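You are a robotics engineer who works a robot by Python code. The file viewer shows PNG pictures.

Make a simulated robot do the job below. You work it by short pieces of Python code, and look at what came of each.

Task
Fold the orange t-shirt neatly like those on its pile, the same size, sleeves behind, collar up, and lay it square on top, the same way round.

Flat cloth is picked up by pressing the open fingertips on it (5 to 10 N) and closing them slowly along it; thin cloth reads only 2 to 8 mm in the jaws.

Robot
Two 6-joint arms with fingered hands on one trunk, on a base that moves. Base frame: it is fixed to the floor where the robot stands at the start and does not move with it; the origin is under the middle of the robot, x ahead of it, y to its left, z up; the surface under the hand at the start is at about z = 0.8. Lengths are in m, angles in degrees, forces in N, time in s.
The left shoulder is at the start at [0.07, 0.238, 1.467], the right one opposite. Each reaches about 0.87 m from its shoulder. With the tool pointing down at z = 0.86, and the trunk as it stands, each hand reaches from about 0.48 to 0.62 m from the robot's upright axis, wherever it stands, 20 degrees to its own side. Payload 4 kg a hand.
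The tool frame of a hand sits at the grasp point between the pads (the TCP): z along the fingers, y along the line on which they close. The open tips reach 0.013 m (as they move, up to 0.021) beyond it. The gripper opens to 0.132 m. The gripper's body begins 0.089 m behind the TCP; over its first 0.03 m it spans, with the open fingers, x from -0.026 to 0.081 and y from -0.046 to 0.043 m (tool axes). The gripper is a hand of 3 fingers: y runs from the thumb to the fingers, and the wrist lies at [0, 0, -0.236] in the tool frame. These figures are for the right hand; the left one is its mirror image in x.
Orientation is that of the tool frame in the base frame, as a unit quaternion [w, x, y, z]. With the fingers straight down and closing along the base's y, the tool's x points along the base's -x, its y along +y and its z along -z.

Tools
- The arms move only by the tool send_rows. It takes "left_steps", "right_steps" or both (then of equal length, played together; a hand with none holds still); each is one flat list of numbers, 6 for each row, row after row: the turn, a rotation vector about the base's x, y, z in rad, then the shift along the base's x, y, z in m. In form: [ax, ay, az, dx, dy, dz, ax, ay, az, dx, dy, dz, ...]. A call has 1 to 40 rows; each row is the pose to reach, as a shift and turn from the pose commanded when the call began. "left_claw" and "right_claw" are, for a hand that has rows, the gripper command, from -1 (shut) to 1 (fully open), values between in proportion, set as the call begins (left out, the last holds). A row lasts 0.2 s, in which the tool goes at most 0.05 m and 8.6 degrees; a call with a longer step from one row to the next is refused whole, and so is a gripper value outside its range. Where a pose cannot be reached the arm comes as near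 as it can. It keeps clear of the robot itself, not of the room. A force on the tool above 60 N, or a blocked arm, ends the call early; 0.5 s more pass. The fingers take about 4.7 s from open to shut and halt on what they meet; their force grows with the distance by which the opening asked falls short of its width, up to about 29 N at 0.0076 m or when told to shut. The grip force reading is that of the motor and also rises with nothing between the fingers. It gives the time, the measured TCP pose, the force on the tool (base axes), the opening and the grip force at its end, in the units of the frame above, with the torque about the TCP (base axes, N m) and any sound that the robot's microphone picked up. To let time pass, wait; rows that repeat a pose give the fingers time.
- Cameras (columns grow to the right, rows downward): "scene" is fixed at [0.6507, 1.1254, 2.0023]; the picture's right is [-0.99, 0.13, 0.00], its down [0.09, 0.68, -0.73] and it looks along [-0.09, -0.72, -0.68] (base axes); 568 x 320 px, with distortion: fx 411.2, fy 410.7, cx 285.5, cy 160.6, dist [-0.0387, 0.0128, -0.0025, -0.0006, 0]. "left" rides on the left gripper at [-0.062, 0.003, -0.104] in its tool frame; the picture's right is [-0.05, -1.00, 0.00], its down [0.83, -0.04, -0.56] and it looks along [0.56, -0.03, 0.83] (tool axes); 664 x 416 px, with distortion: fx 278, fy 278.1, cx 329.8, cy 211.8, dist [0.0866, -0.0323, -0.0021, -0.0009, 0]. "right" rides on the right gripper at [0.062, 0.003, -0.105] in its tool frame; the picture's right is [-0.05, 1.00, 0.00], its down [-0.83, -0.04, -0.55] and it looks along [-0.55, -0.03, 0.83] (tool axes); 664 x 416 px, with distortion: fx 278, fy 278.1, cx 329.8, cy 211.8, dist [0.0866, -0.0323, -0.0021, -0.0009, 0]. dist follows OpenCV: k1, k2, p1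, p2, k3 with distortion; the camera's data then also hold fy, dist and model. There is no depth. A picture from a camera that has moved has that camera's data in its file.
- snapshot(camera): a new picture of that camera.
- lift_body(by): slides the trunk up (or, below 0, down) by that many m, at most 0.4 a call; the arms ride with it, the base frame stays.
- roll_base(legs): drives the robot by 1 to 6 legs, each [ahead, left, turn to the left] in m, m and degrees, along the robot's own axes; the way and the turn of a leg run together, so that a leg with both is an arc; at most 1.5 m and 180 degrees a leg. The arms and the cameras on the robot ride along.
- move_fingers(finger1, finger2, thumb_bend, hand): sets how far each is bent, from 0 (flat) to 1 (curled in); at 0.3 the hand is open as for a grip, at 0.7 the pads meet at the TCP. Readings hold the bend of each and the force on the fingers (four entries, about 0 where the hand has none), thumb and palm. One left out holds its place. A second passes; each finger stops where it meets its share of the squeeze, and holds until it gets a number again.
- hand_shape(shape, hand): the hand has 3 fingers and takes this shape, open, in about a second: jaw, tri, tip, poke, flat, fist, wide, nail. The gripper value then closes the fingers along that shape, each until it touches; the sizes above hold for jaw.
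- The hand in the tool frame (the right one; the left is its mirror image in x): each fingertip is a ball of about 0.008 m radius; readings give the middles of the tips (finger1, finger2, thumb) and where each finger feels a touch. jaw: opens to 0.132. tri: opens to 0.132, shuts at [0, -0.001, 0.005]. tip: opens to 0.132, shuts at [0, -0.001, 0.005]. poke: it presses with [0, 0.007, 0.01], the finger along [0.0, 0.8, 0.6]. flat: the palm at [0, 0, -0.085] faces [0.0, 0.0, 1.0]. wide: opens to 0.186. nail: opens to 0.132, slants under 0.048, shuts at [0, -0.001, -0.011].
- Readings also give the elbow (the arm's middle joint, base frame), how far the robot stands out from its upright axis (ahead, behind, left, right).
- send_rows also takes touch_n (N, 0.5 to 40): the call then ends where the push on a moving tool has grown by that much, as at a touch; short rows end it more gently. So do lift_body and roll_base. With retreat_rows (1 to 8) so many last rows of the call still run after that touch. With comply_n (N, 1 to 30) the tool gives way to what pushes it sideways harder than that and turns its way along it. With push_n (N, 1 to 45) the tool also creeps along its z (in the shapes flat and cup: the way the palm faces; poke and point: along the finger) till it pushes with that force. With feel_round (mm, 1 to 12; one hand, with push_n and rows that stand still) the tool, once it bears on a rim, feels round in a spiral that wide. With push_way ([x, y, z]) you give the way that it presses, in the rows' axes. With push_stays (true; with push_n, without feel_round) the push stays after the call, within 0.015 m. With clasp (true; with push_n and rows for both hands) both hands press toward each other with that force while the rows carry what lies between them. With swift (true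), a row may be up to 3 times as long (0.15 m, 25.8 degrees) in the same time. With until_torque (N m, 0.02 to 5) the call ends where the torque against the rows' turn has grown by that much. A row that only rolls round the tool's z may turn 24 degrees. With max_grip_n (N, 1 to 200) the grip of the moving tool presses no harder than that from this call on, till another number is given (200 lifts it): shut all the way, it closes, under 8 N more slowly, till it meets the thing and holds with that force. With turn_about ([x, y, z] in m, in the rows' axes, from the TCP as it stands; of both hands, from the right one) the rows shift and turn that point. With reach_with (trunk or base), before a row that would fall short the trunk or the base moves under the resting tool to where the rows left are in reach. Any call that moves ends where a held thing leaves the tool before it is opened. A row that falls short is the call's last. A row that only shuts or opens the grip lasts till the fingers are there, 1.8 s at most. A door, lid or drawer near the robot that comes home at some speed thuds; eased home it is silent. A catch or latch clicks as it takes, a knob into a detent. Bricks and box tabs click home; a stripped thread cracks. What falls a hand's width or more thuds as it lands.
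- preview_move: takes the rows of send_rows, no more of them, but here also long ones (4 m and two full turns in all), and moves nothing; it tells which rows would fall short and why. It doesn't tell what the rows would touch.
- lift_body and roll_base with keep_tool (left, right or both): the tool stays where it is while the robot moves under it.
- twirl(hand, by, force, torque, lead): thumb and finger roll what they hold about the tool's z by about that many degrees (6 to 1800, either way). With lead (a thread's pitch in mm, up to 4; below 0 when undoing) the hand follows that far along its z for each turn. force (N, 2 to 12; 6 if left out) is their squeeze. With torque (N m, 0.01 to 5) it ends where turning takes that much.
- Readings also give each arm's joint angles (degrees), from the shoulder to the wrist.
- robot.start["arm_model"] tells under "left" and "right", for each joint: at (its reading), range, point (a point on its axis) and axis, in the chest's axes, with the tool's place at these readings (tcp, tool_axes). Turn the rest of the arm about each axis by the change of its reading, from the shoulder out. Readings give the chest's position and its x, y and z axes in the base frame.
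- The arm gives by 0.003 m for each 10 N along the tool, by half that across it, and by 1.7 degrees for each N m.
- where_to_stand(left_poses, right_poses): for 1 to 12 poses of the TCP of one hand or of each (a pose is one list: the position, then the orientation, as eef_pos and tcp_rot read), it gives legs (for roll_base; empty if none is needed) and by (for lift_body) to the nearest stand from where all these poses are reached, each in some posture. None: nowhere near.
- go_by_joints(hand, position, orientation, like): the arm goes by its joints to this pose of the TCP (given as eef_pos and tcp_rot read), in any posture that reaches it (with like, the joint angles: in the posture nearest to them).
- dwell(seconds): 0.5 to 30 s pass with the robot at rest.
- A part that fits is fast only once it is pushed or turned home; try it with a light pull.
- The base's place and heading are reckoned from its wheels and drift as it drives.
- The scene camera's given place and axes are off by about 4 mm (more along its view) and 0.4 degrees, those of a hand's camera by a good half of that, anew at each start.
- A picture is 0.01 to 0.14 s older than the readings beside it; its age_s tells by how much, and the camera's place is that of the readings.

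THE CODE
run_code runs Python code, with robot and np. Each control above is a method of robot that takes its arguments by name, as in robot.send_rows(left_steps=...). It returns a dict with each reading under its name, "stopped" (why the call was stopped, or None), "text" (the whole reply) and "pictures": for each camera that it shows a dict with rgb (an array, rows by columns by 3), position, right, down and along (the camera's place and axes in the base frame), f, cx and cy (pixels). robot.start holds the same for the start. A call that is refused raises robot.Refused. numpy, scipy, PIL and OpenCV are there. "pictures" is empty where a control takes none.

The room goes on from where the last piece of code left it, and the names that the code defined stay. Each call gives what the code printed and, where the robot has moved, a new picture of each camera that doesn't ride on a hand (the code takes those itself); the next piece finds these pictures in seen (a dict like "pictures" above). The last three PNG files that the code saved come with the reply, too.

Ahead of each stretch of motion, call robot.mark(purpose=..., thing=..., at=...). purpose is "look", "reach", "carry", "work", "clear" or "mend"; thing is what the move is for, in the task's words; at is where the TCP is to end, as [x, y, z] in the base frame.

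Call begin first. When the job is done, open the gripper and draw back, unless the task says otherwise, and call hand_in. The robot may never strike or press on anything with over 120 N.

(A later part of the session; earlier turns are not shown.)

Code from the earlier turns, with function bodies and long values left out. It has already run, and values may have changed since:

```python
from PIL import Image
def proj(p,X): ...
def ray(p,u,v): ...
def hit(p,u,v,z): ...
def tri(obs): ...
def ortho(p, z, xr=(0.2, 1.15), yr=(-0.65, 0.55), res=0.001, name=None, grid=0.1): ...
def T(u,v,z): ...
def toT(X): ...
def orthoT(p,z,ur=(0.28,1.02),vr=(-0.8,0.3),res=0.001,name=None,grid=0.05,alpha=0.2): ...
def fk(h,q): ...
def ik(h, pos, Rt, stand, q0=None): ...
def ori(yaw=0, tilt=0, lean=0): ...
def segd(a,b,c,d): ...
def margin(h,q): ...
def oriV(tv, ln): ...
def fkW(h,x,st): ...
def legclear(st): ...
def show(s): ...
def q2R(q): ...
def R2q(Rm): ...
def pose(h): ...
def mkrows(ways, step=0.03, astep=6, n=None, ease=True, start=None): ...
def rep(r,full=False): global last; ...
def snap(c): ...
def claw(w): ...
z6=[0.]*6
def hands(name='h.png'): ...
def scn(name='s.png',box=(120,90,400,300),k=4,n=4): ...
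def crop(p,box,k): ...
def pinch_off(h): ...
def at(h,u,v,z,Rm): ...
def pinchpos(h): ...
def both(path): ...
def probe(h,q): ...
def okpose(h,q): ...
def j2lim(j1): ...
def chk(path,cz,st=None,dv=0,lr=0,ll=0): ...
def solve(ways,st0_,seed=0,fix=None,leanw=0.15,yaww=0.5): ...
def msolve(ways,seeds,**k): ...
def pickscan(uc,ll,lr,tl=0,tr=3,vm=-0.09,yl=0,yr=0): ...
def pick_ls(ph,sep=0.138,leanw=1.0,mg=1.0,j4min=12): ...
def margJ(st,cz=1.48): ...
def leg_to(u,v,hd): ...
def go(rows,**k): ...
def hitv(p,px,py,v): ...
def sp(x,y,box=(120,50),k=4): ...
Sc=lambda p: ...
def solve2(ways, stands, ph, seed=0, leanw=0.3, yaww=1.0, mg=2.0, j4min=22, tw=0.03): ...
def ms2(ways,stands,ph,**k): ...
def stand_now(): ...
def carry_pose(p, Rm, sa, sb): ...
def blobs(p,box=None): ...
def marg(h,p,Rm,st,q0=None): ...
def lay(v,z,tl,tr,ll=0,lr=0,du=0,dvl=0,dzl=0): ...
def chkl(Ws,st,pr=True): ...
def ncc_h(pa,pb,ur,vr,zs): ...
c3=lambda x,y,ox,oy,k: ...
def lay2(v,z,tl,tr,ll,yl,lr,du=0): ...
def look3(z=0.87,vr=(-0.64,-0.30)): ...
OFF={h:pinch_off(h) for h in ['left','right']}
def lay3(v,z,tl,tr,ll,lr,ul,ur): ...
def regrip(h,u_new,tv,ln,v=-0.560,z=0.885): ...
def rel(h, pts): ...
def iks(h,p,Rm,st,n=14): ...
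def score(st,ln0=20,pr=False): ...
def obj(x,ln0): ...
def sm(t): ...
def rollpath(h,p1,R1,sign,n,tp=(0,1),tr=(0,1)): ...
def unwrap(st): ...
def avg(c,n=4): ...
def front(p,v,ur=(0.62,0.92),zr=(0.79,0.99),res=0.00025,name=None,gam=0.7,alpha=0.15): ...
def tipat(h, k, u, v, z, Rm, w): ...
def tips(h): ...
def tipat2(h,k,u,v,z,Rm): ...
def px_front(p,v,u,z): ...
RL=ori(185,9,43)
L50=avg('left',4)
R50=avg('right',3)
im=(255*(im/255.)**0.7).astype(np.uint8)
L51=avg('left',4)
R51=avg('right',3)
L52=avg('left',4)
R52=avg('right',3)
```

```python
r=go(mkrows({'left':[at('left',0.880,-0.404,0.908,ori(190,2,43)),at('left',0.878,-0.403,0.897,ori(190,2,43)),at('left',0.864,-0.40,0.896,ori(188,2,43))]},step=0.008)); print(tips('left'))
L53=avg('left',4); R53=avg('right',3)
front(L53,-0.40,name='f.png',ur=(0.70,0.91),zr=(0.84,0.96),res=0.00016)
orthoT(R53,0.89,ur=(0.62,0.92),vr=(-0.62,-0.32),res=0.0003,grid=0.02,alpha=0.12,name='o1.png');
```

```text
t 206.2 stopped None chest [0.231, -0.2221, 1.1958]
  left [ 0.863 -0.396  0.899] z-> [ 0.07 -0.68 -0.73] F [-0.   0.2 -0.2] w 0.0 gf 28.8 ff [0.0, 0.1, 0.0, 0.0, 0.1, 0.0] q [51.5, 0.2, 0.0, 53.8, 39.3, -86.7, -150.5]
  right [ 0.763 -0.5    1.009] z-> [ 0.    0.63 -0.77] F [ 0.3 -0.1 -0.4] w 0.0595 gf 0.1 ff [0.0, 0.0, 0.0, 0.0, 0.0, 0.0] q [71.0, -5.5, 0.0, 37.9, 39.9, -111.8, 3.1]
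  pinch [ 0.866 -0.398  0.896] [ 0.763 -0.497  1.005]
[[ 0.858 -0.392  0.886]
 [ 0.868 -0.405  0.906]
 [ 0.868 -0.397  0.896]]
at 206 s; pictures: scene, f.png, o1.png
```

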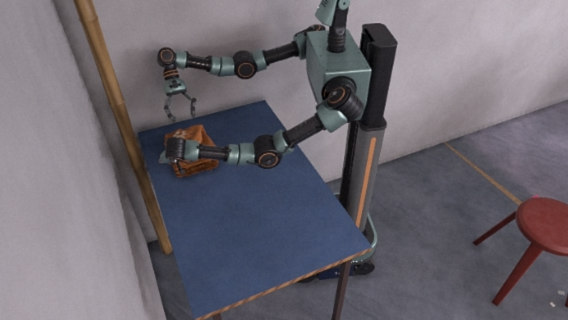

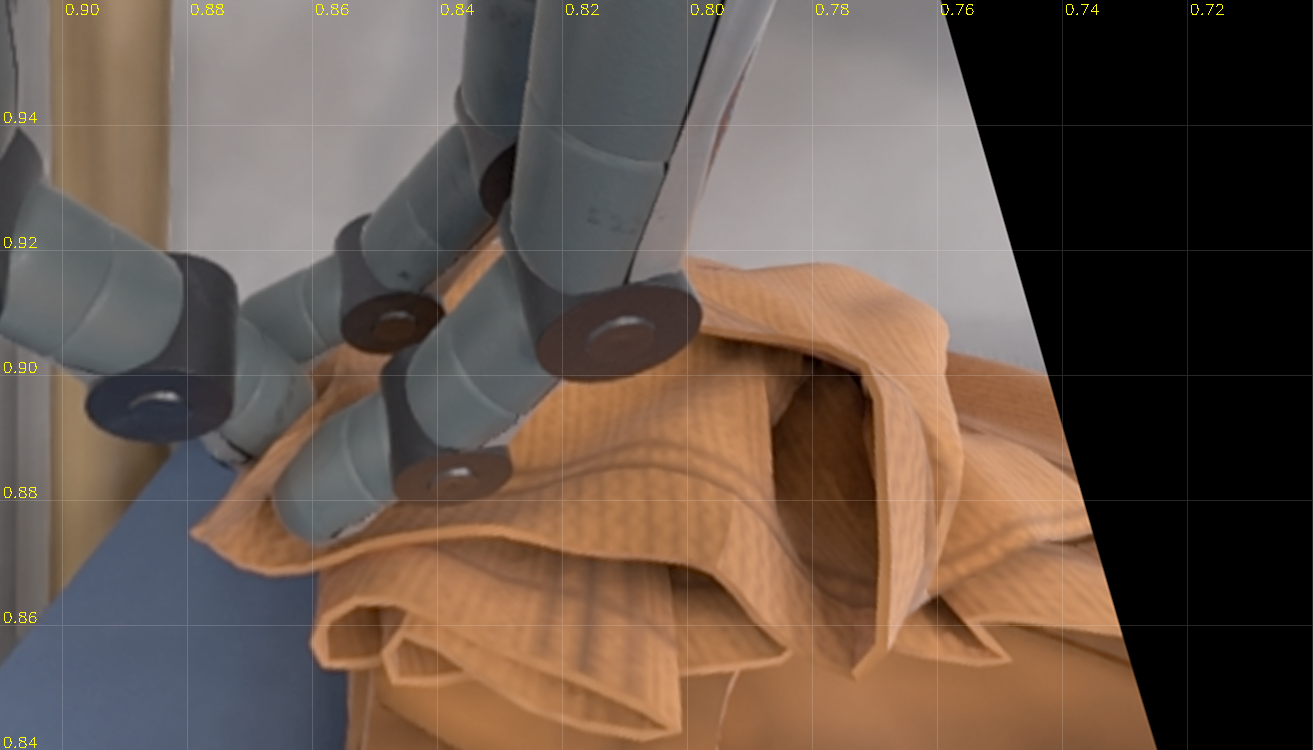

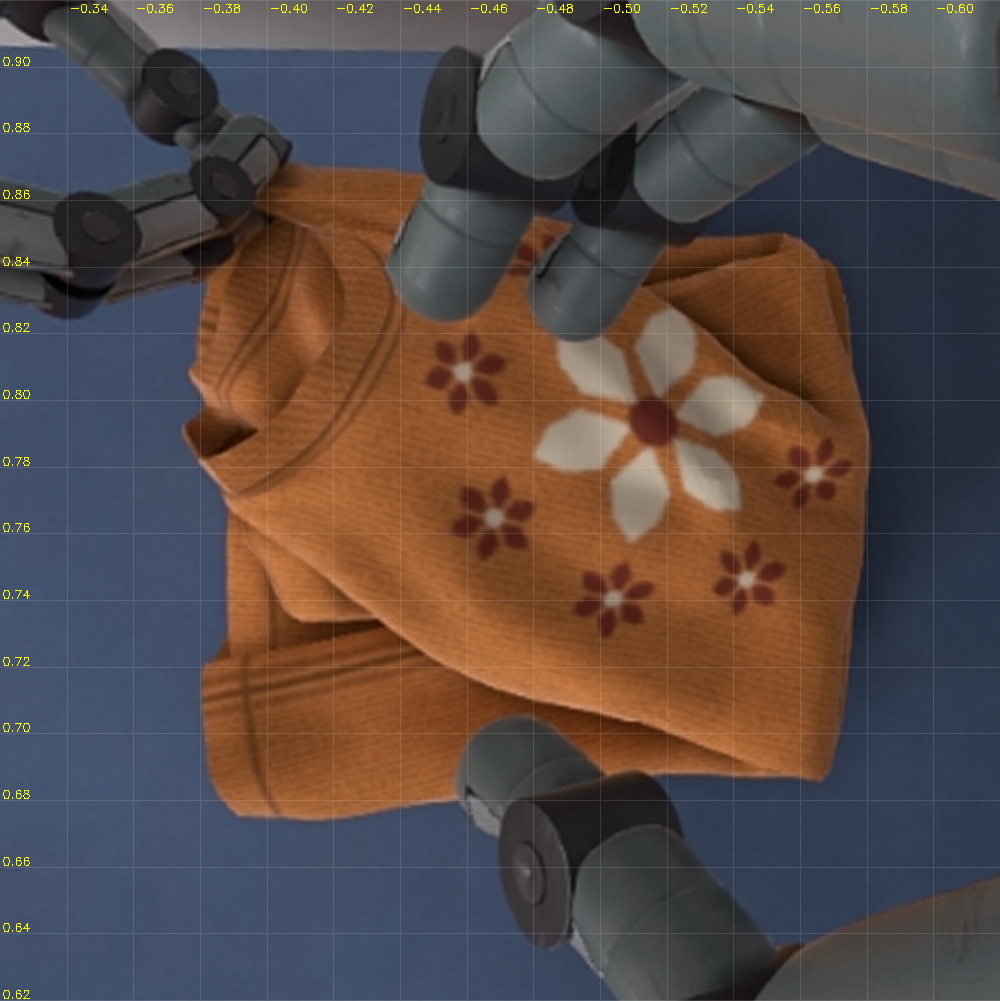

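```python
robot.mark(purpose='mend',thing='near shoulder of the orange t-shirt',at=[float(x) for x in T(0.738,-0.412,0.885)])
r=rep(robot.send_rows(left_steps=z6,left_claw=claw(0.018)))
p,Rm=pose('left'); t=toT(p); RL=ori(180,4,40)
r=go(mkrows({'left':[(T(t[0],t[1]+0.025,t[2]+0.012),Rm),(T(0.84,-0.335,0.925),ori(186,2,43)),(T(0.76,-0.335,0.922),ori(181,3,41)),at('left',0.733,-0.365,0.905,RL)]},step=0.018,astep=5)); print(tips('left'))
L54=avg('left',4); R54=avg('right',3)
front(L54,-0.405,name='f.png',ur=(0.66,0.86),zr=(0.84,0.95),res=0.00015)
orthoT(R54,0.885,ur=(0.62,0.92),vr=(-0.62,-0.32),res=0.0003,grid=0.02,alpha=0.12,name='o1.png');
```

```text
t 207.4 stopped None chest [0.2311, -0.222, 1.1958]
  left [ 0.864 -0.396  0.899] z-> [ 0.07 -0.68 -0.73] F [-0.   0.2  0. ] w 0.0179 gf 0.0 ff [0.0, 0.0, 0.0, 0.1, 0.0, 0.0] q [51.6, 0.2, 0.0, 53.7, 39.3, -86.7, -150.6]
  right [ 0.763 -0.5    1.009] z-> [ 0.    0.63 -0.77] F [ 0.3  0.  -0.2] w 0.0595 gf 0.0 ff [0.1, 0.0, 0.0, 0.1, 0.1, 0.0] q [71.0, -5.5, 0.0, 37.9, 39.9, -111.8, 3.2]
t 210.7 stopped None chest [0.2306, -0.2223, 1.1958]
  left [ 0.732 -0.363  0.909] z-> [-0.05 -0.64 -0.76] F [-0.3 -0.1 -0.1] w 0.0174 gf 0.0 ff [0.1, 0.0, 0.0, 0.0, 0.1, 0.1] q [32.4, -0.4, 0.0, 91.3, 41.3, -108.0, -143.0]
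  right [ 0.763 -0.5    1.009] z-> [ 0.    0.63 -0.77] F [ 0.3  0.1 -0.1] w 0.0595 gf 0.0 ff [0.1, 0.1, 0.1, 0.0, 0.0, 0.0] q [71.1, -5.5, 0.0, 37.6, 39.9, -111.7, 3.1]
  pinch [ 0.733 -0.366  0.906] [ 0.763 -0.497  1.005]
[[ 0.715 -0.356  0.899]
 [ 0.716 -0.376  0.914]
 [ 0.75  -0.365  0.905]]
at 211 s; pictures: scene, f.png, o1.png
```

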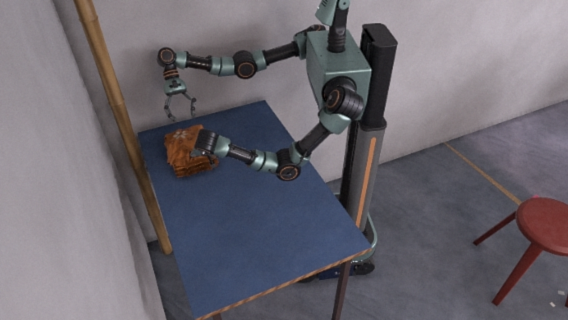

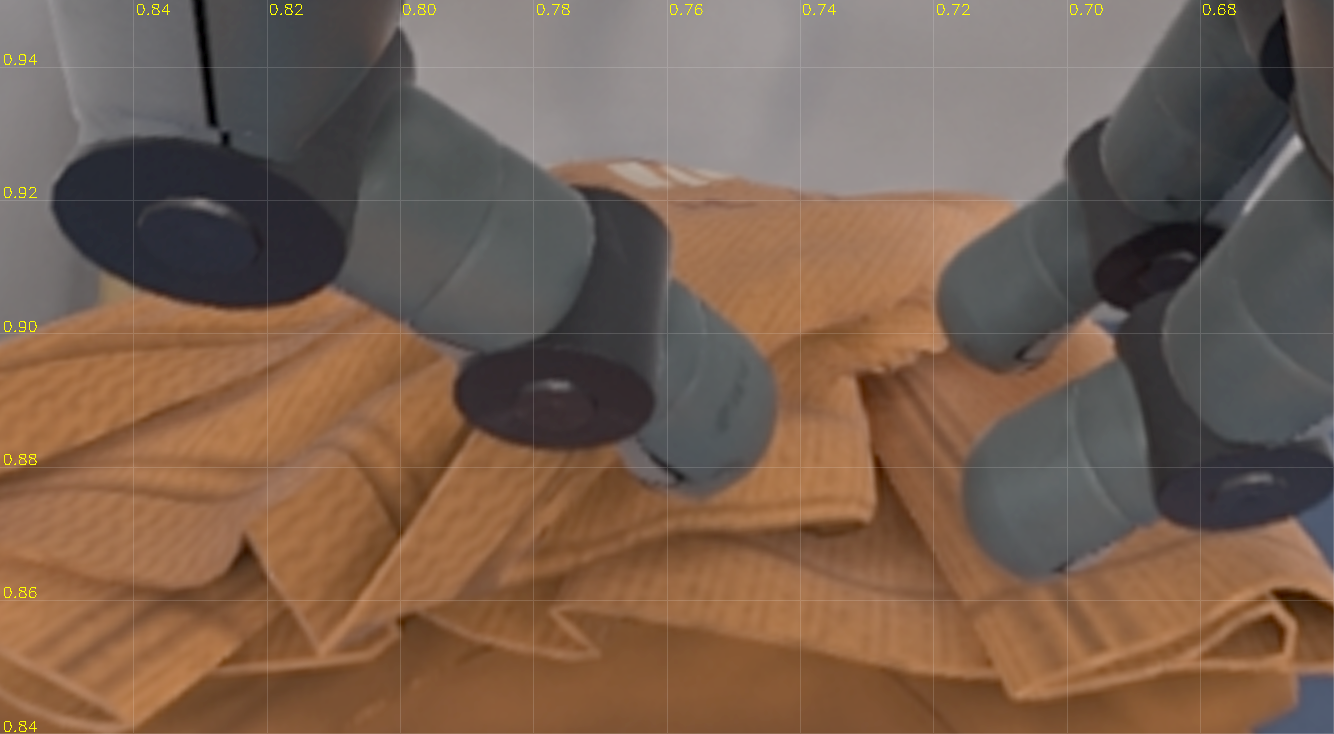

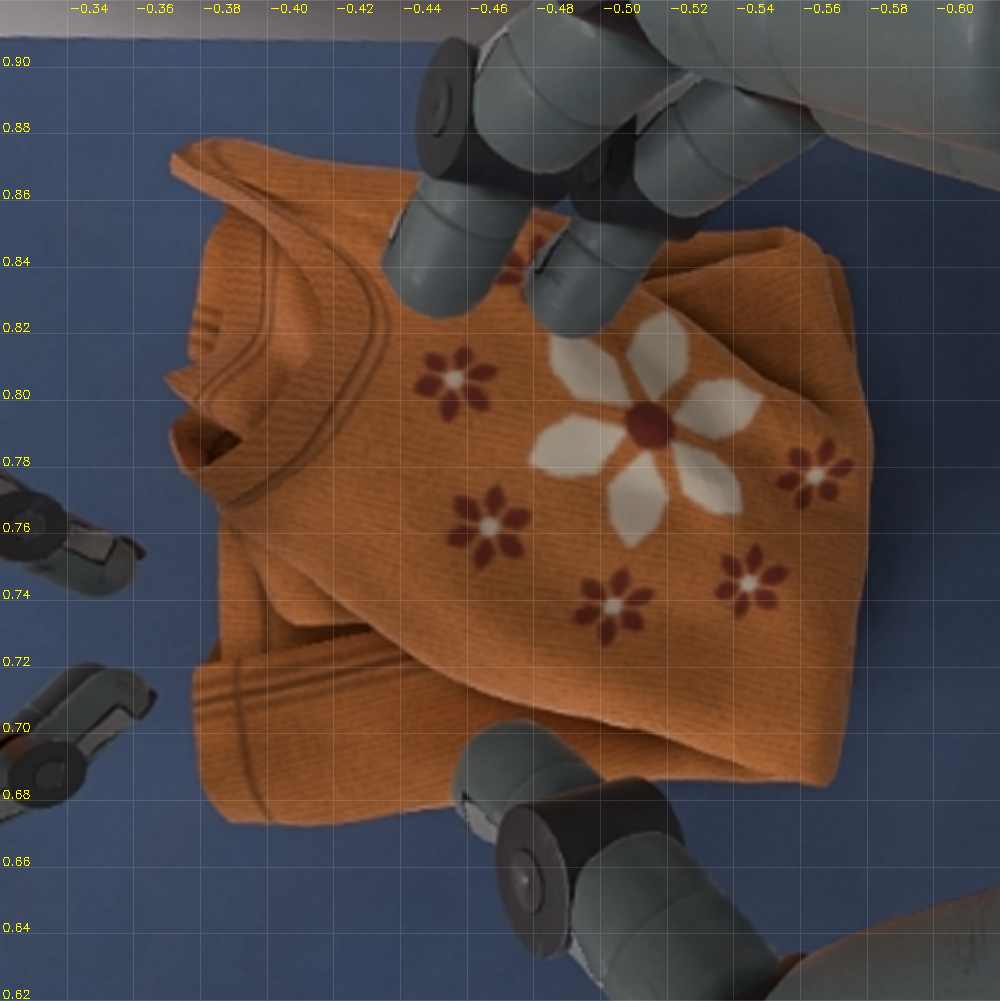

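```python
RL=ori(180,4,42)
r=go(mkrows({'left':[at('left',0.760,-0.357,0.905,RL),at('left',0.769,-0.368,0.898,RL),at('left',0.770,-0.392,0.891,RL)]},step=0.01),left_claw=claw(0.024)); print(tips('left'))
L55=avg('left',4); R55=avg('right',3)
front(L55,-0.39,name='f.png',ur=(0.69,0.86),zr=(0.84,0.95),res=0.00014)
orthoT(R55,0.89,ur=(0.70,0.88),vr=(-0.50,-0.33),res=0.0002,grid=0.02,alpha=0.12,name='o1.png');
```

```text
t 212.9 stopped None chest [0.2307, -0.2222, 1.1958]
  left [ 0.771 -0.388  0.895] z-> [-0.05 -0.67 -0.74] F [-0.1 -0.1 -0.2] w 0.023 gf 0.1 ff [0.0, 0.0, 0.0, 0.0, 0.1, 0.1] q [38.2, -1.5, 0.0, 77.5, 40.4, -100.9, -148.0]
  right [ 0.763 -0.5    1.009] z-> [ 0.    0.63 -0.77] F [ 0.4 -0.  -0.2] w 0.0595 gf 0.1 ff [0.0, 0.1, 0.0, 0.1, 0.1, 0.0] q [71.1, -5.5, 0.0, 37.7, 39.9, -111.8, 3.1]
  pinch [ 0.772 -0.391  0.891] [ 0.763 -0.497  1.005]
[[ 0.75  -0.383  0.884]
 [ 0.752 -0.401  0.9  ]
 [ 0.792 -0.391  0.89 ]]
at 213 s; pictures: scene, f.png, o1.png
```

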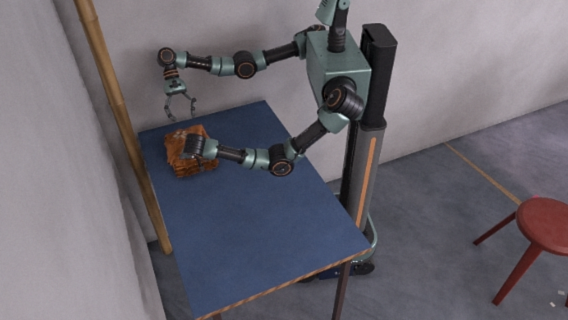

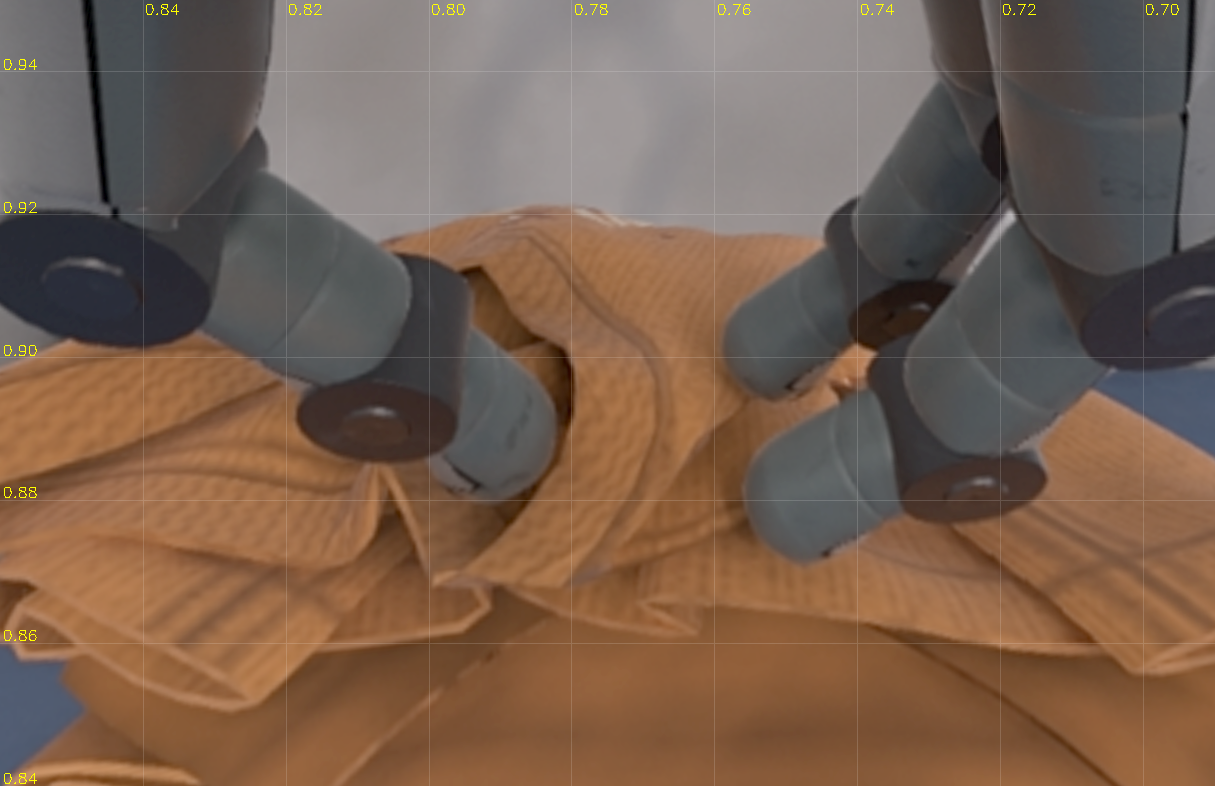

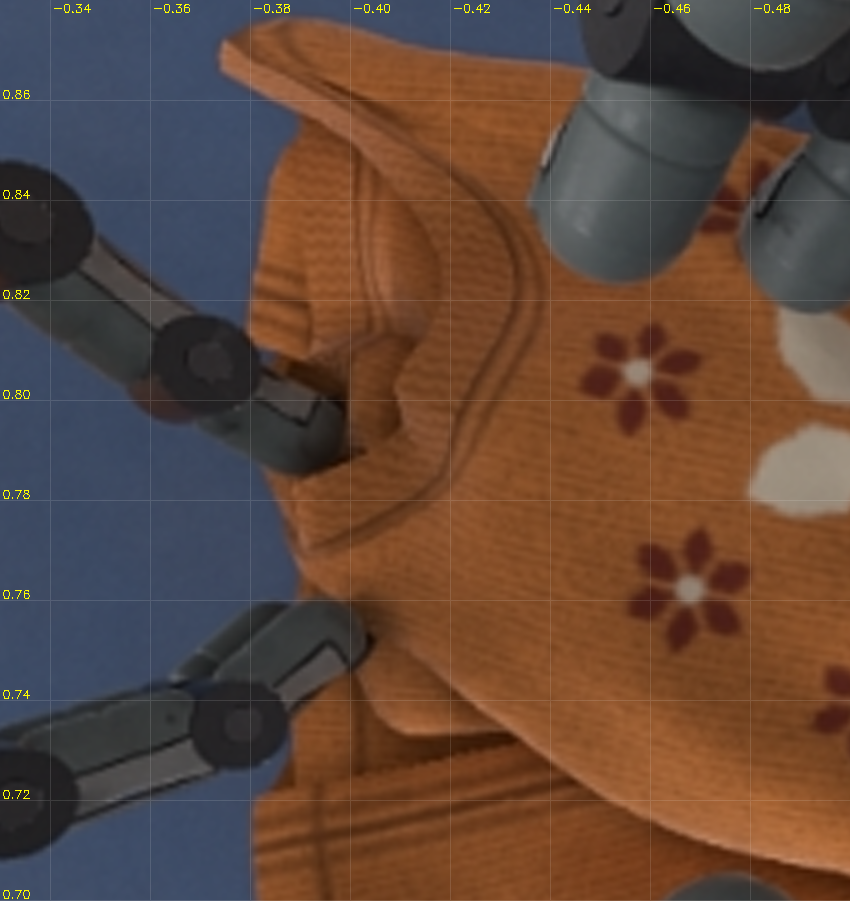

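```python
r=go(mkrows({'left':[at('left',0.773,-0.407,0.891,RL)]},n=3))
r=rep(robot.send_rows(left_steps=z6*4,left_claw=-1)); print(tips('left'))
L56=avg('left',3); f1=front(L56,-0.405,ur=(0.67,0.88),zr=(0.84,0.95),res=0.00018)
r=go(mkrows({'left':[at('left',0.771,-0.408,0.915,ori(180,2,44)),at('left',0.762,-0.414,0.945,ori(180,0,47))]},step=0.009)); print(tips('left'))
L57=avg('left',4); R57=avg('right',3)
f2=front(L57,-0.41,ur=(0.67,0.88),zr=(0.84,0.97),res=0.00018); Image.fromarray(np.vstack([f1,f2])).save('f.png')
orthoT(R57,0.89,ur=(0.62,0.92),vr=(-0.62,-0.32),res=0.0003,grid=0.02,alpha=0.12,name='o1.png'); S57=scn(box=(150,95,235,185),k=11,n=8)
```

```text
t 213.8 stopped None chest [0.2309, -0.2223, 1.1958]
  left [ 0.773 -0.404  0.895] z-> [-0.05 -0.67 -0.74] F [-0.1  0.  -0.1] w 0.023 gf 0.0 ff [0.0, 0.1, 0.0, 0.0, 0.0, 0.0] q [39.4, -3.1, 0.0, 75.1, 39.3, -99.7, -148.2]
  right [ 0.763 -0.5    1.009] z-> [ 0.    0.63 -0.77] F [ 0.3  0.  -0.3] w 0.0595 gf 0.1 ff [0.0, 0.0, 0.0, 0.0, 0.0, 0.0] q [71.1, -5.5, 0.0, 37.7, 39.9, -111.8, 3.1]
  pinch [ 0.774 -0.407  0.891] [ 0.763 -0.497  1.005]
t 216.2 stopped None chest [0.2308, -0.2222, 1.1958]
  left [ 0.773 -0.403  0.895] z-> [-0.05 -0.67 -0.74] F [-0.3 -0.2  0.1] w 0.0 gf 28.9 ff [0.1, 0.1, 0.0, 0.0, 0.0, 0.0] q [39.4, -3.1, 0.0, 75.2, 39.3, -99.6, -148.2]
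  right [ 0.763 -0.5    1.009] z-> [ 0.    0.63 -0.77] F [ 0.3 -0.1 -0.1] w 0.0595 gf 0.2 ff [0.1, 0.1, 0.1, 0.1, 0.0, 0.0] q [71.1, -5.5, 0.0, 37.7, 39.9, -111.8, 3.1]
[[ 0.769 -0.399  0.882]
 [ 0.769 -0.416  0.898]
 [ 0.777 -0.406  0.892]]
t 218.1 stopped None chest [0.2307, -0.2222, 1.1958]
  left [ 0.762 -0.41   0.948] z-> [-0.   -0.73 -0.69] F [ 0.  -0.2 -0.4] w 0.0 gf 29.1 ff [0.0, 0.0, 0.0, 0.0, 0.0, 0.0] q [38.3, -3.8, 0.0, 85.3, 41.7, -101.6, -144.7]
  right [ 0.763 -0.5    1.009] z-> [ 0.    0.63 -0.77] F [ 0.3 -0.2 -0.3] w 0.0595 gf 0.0 ff [0.1, 0.1, 0.0, 0.0, 0.0, 0.1] q [71.1, -5.5, 0.0, 37.7, 39.9, -111.8, 3.1]
  pinch [ 0.762 -0.414  0.945] [ 0.763 -0.497  1.005]
[[ 0.759 -0.407  0.934]
 [ 0.758 -0.423  0.952]
 [ 0.766 -0.413  0.946]]
at 218 s; pictures: scene, f.png, o1.png, s.png
```

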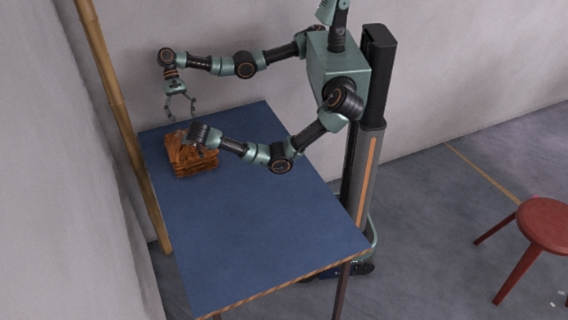

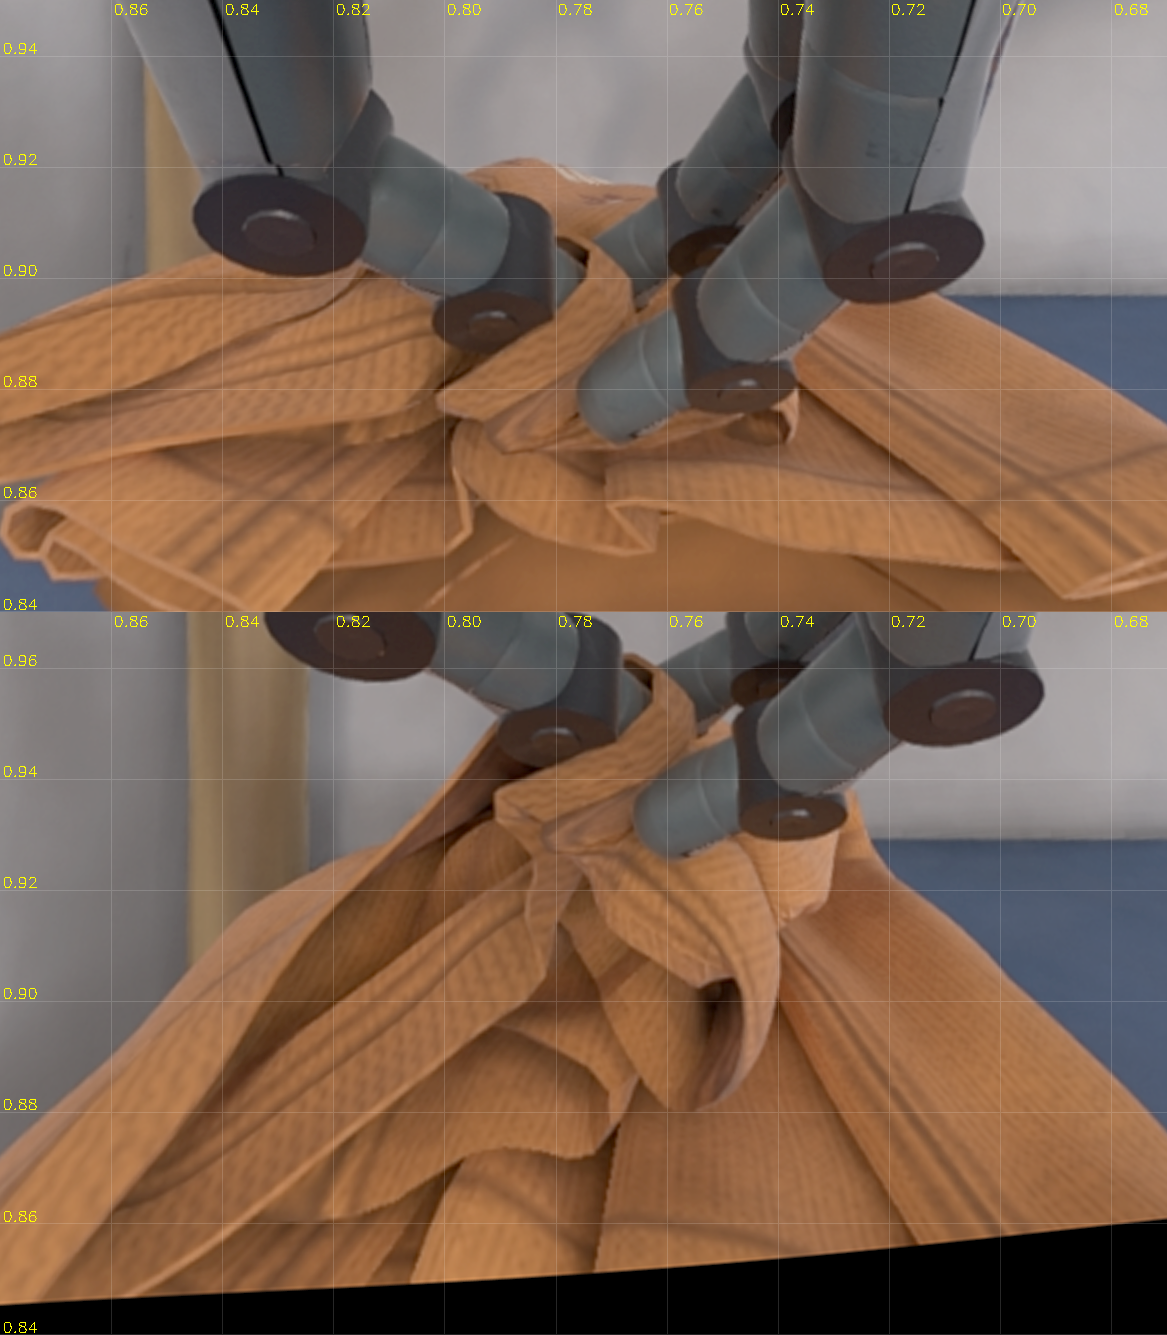

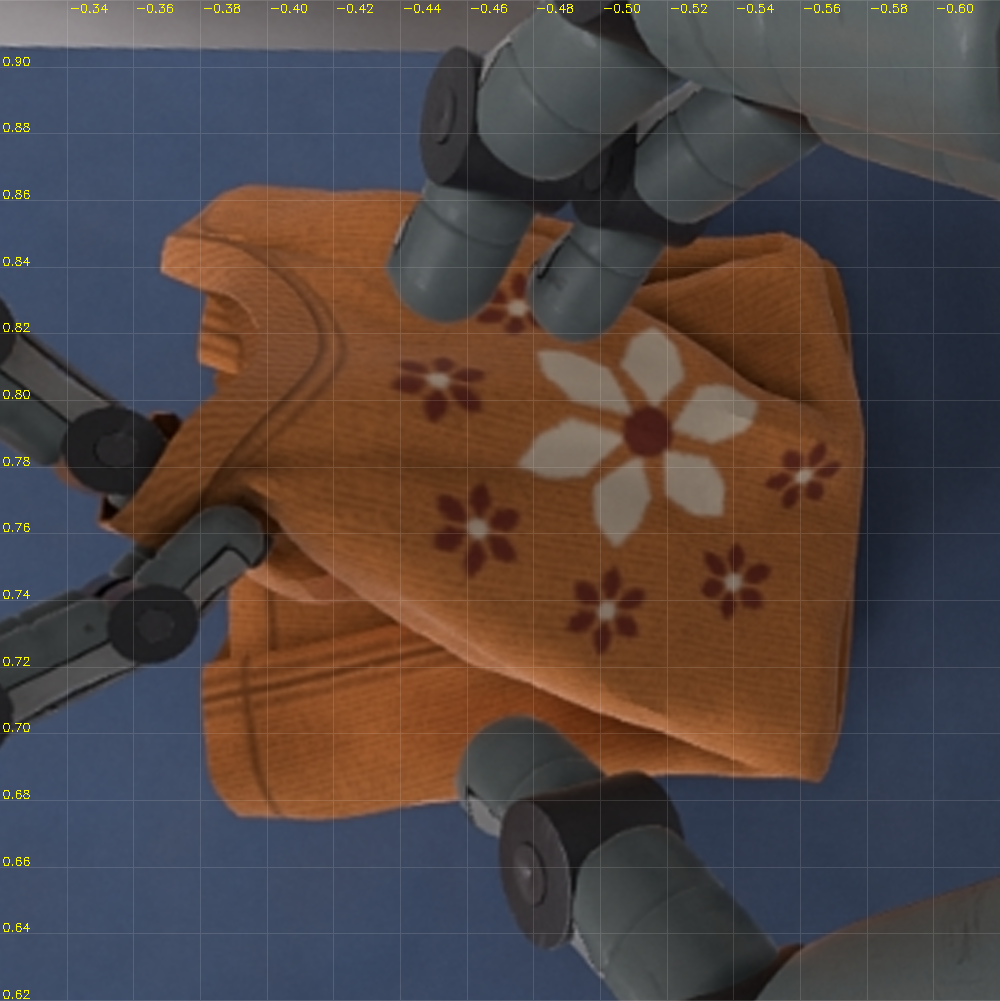

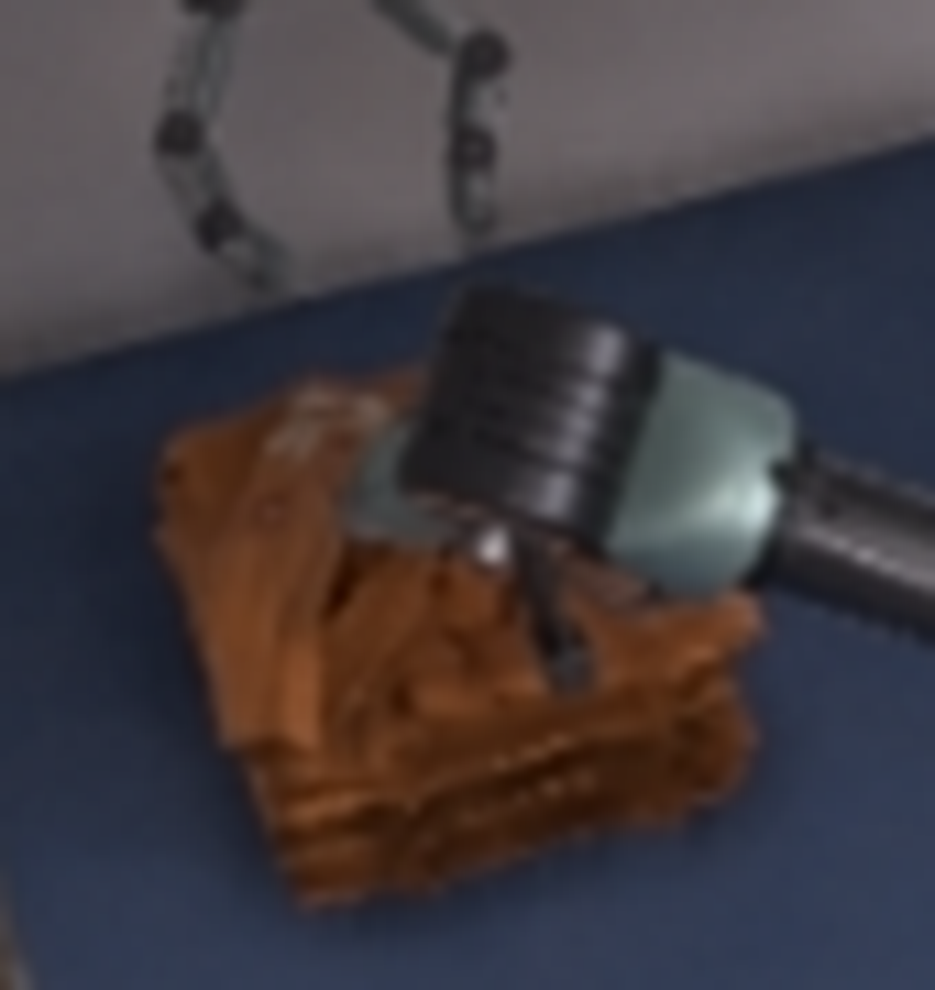

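```python
L57=avg('left',8)
im=np.rot90(L57['rgb'],2)[190:416,110:470]; im=(255*(im/255.)**0.7).astype(np.uint8)
Image.fromarray(im).resize((1440,904),Image.LANCZOS).save('c1.png')
Image.fromarray(np.hstack([np.rot90(L57['rgb'],2),R57['rgb']])).save('h.png')
# height of the flower from two right-camera views is not available (same place); use scene + right
def find(p,X): return proj(p,X)
print(toT(R57['position']),toT(L57['position']))
```

```text
[ 0.767 -0.518  1.13 ] [ 0.759 -0.291  0.975]
at 218 s; pictures: c1.png, h.png
```

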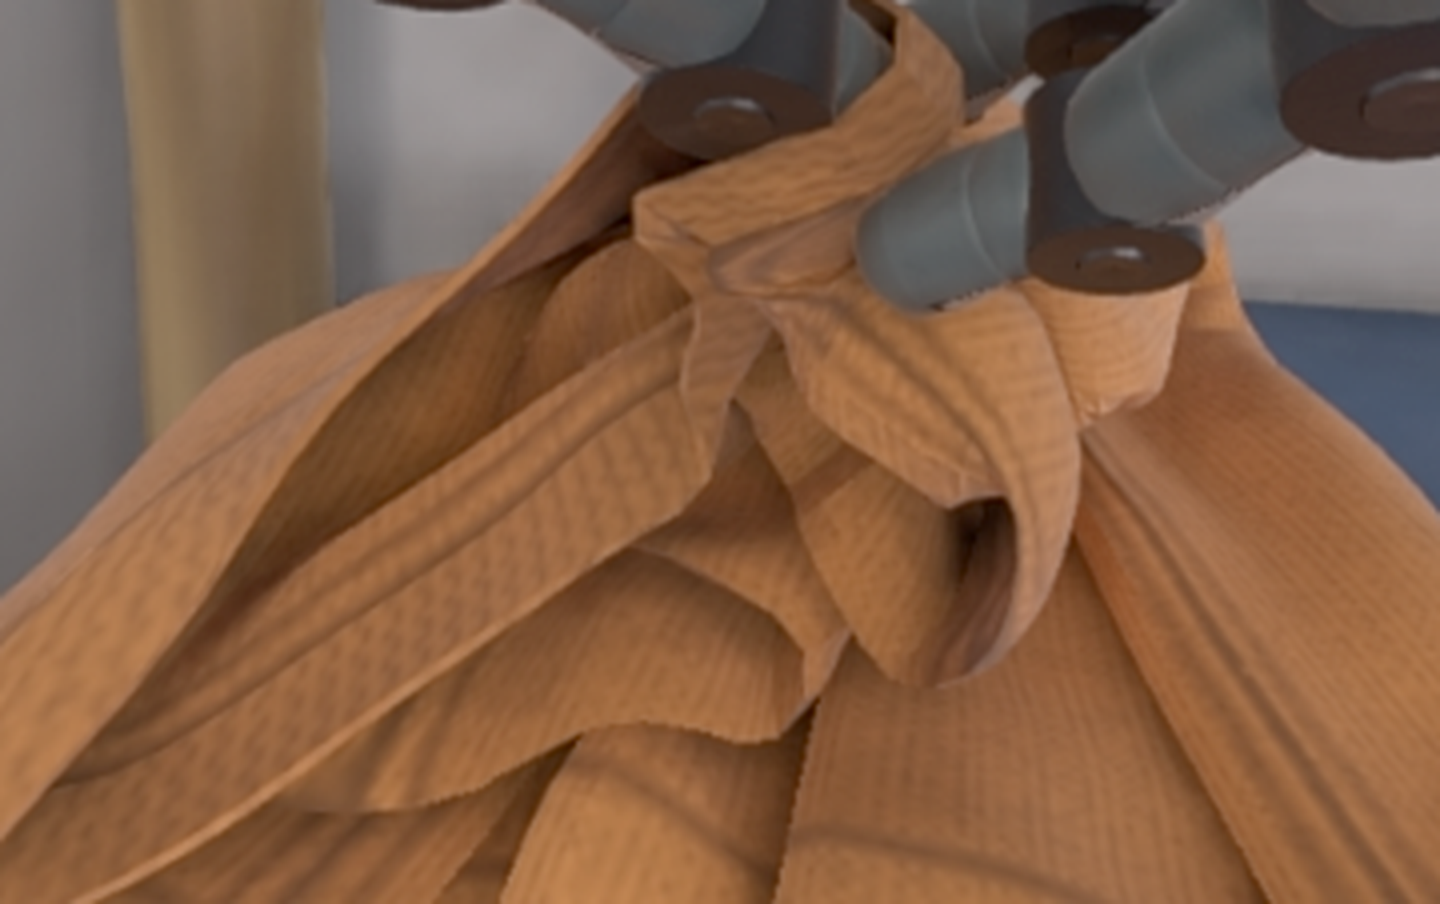

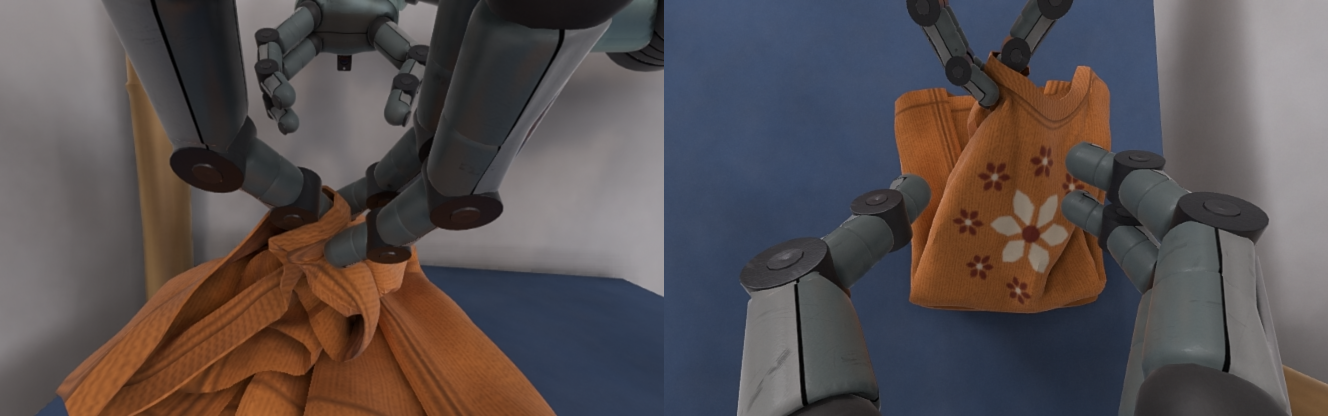

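```python
OFF['right']=np.array([0,0,0.005]); RR=ori(0,2,36)
robot.mark(purpose='mend',thing='chest of the orange t-shirt',at=[float(x) for x in T(0.763,-0.455,0.925)])
r=go(mkrows({'right':[at('right',0.762,-0.462,0.962,RR)]},step=0.016),right_claw=claw(0.045)); print(tips('right'))
L58=avg('left',3); R58=avg('right',4)
a=crop(R57,(230,30,470,330),3); b=crop(R58,(210,0,450,300),3)
Image.fromarray(np.hstack([a,b])).save('c1.png')
Image.fromarray(np.hstack([np.rot90(L58['rgb'],2),R58['rgb']])).save('h.png')
```

```text
t 220.5 stopped None chest [0.2307, -0.2221, 1.1958]
  left [ 0.762 -0.41   0.948] z-> [-0.   -0.73 -0.69] F [ 0.1 -0.1 -0.3] w 0.0 gf 29.0 ff [0.0, 0.0, 0.0, 0.0, 0.0, 0.1] q [38.3, -3.7, 0.0, 85.2, 41.7, -101.6, -144.7]
  right [ 0.763 -0.465  0.967] z-> [ 0.03  0.58 -0.81] F [ 0.2 -0.2 -0.2] w 0.045 gf 0.0 ff [0.0, 0.0, 0.0, 0.0, 0.0, 0.0] q [63.4, -10.2, 0.0, 46.2, 33.3, -109.6, 3.5]
  pinch [ 0.762 -0.414  0.945] [ 0.762 -0.462  0.963]
[[ 0.793 -0.452  0.971]
 [ 0.793 -0.472  0.957]
 [ 0.731 -0.462  0.962]]
at 221 s; pictures: scene, c1.png, h.png
```

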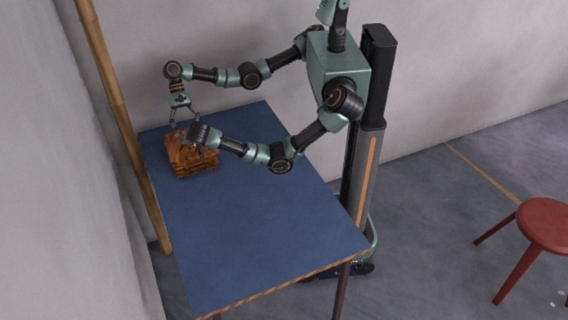

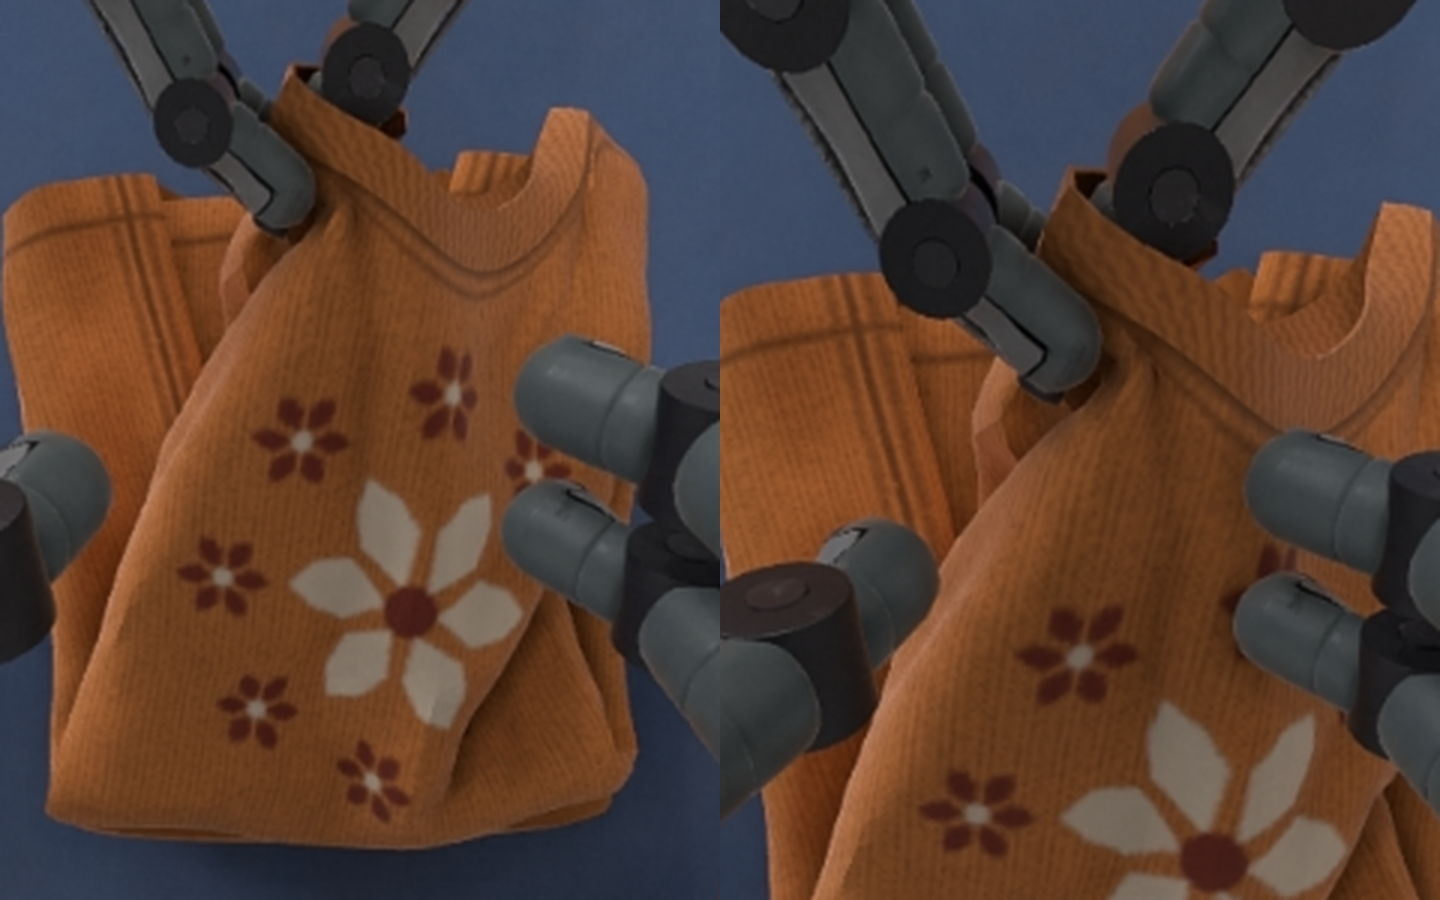

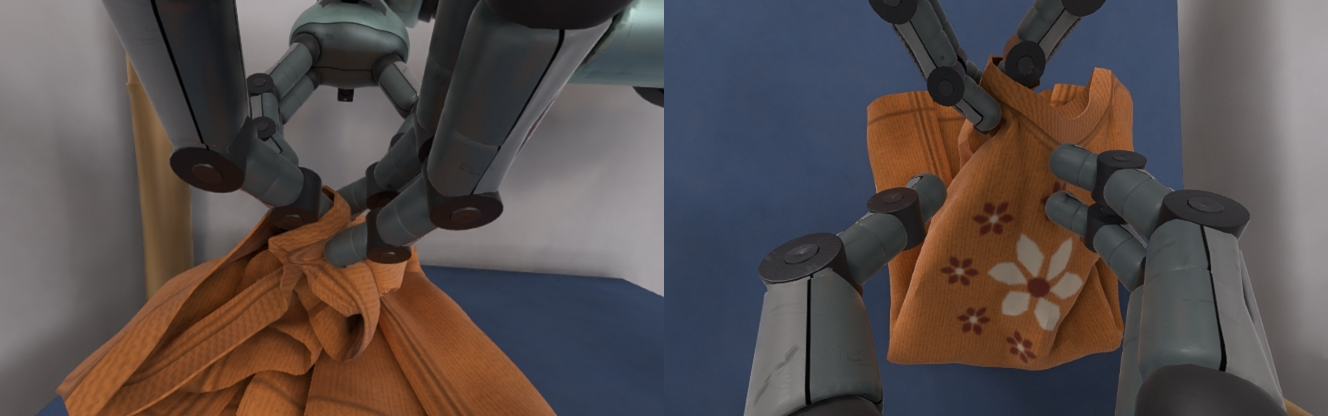

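```python
def blob(p,x,y,r=4,dark=False):
    g=p['rgb'].astype(float); w=g[...,2] if not dark else -g[...,1]
    x0,y0=int(round(x)),int(round(y)); W=w[y0-r:y0+r+1,x0-r:x0+r+1]; W=np.clip(W-(W.min()+W.max())/2,0,None)
    yy,xx=np.mgrid[-r:r+1,-r:r+1]; return x0+(W*xx).sum()/W.sum(),y0+(W*yy).sum()/W.sum()
for nm,a,b in [('f1',(230+302/3,30+441/3),(993-664,218)),('f2',(230+223/3,30+577/3),(959-664,271)),('f3',(230+256/3,30+708/3),(973-664,320)),('f4',(230+372/3,30+783/3),(1020-664,346))]:
    X,e=tri([(R57,*blob(R57,*a)),(R58,*blob(R58,*b))]); print(nm,toT(X),e)
X,e=tri([(R57,*blob(R57,230+411/3,30+613/3,12,True)),(R58,*blob(R58,1038-664,287,14,True))]); print('centre',toT(X),e)
```

```text
f1 [ 0.763 -0.473  0.932] [array([ 0.1, -0. ]), array([-0.1,  0. ])]
f2 [ 0.74  -0.504  0.917] [array([0.1, 0. ]), array([-0.1, -0. ])]
f3 [ 0.746 -0.539  0.897] [array([0.1, 0. ]), array([-0., -0.])]
f4 [ 0.777 -0.561  0.892] [array([ 0., -0.]), array([-0., -0.])]
centre [ 0.788 -0.515  0.918] [array([-0.1,  0. ]), array([ 0.2, -0. ])]
at 221 s; pictures: none, as the robot has not moved
```

```python
r=go(mkrows({'right':[at('right',0.760,-0.460,0.94,ori(0,2,33)),at('right',0.761,-0.459,0.921,ori(0,2,30))]},step=0.012,astep=3))
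r=rep(robot.send_rows(right_steps=z6*6,right_claw=-1)); print(tips('right'))
L59=avg('left',3); R59=avg('right',3)
Image.fromarray(np.hstack([np.rot90(L59['rgb'],2),R59['rgb']])).save('h.png')
Image.fromarray(crop(R59,(200,20,460,300),4)).save('c1.png')
```

```text
t 221.9 stopped None chest [0.2307, -0.222, 1.1958]
  left [ 0.762 -0.41   0.948] z-> [-0.   -0.73 -0.69] F [ 0.  -0.2 -0.4] w 0.0 gf 28.9 ff [0.1, 0.1, 0.0, 0.0, 0.1, 0.0] q [38.3, -3.7, 0.0, 85.1, 41.7, -101.6, -144.7]
  right [ 0.761 -0.462  0.925] z-> [ 0.03  0.5  -0.86] F [ 0.3 -0.1  0.2] w 0.045 gf 0.1 ff [0.1, 0.1, 0.0, 0.0, 0.0, 0.1] q [59.3, -12.5, 0.0, 48.3, 25.1, -107.3, 1.6]
  pinch [ 0.763 -0.414  0.945] [ 0.76  -0.459  0.921]
t 225.6 stopped None chest [0.2307, -0.222, 1.1958]
  left [ 0.762 -0.41   0.948] z-> [-0.   -0.73 -0.69] F [-0.4 -0.4 -0.4] w 0.0 gf 29.0 ff [0.1, 0.1, 0.0, 0.0, 0.0, 0.0] q [38.3, -3.7, 0.0, 85.1, 41.7, -101.6, -144.7]
  right [ 0.761 -0.462  0.925] z-> [ 0.03  0.5  -0.86] F [0.7 0.1 0.1] w 0.0 gf 29.3 ff [0.0, 0.0, 0.1, 0.0, 0.1, 0.0] q [59.4, -12.5, 0.0, 48.3, 25.1, -107.4, 1.7]
[[ 0.767 -0.448  0.927]
 [ 0.766 -0.469  0.914]
 [ 0.757 -0.459  0.921]]
at 226 s; pictures: scene, h.png, c1.png
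```

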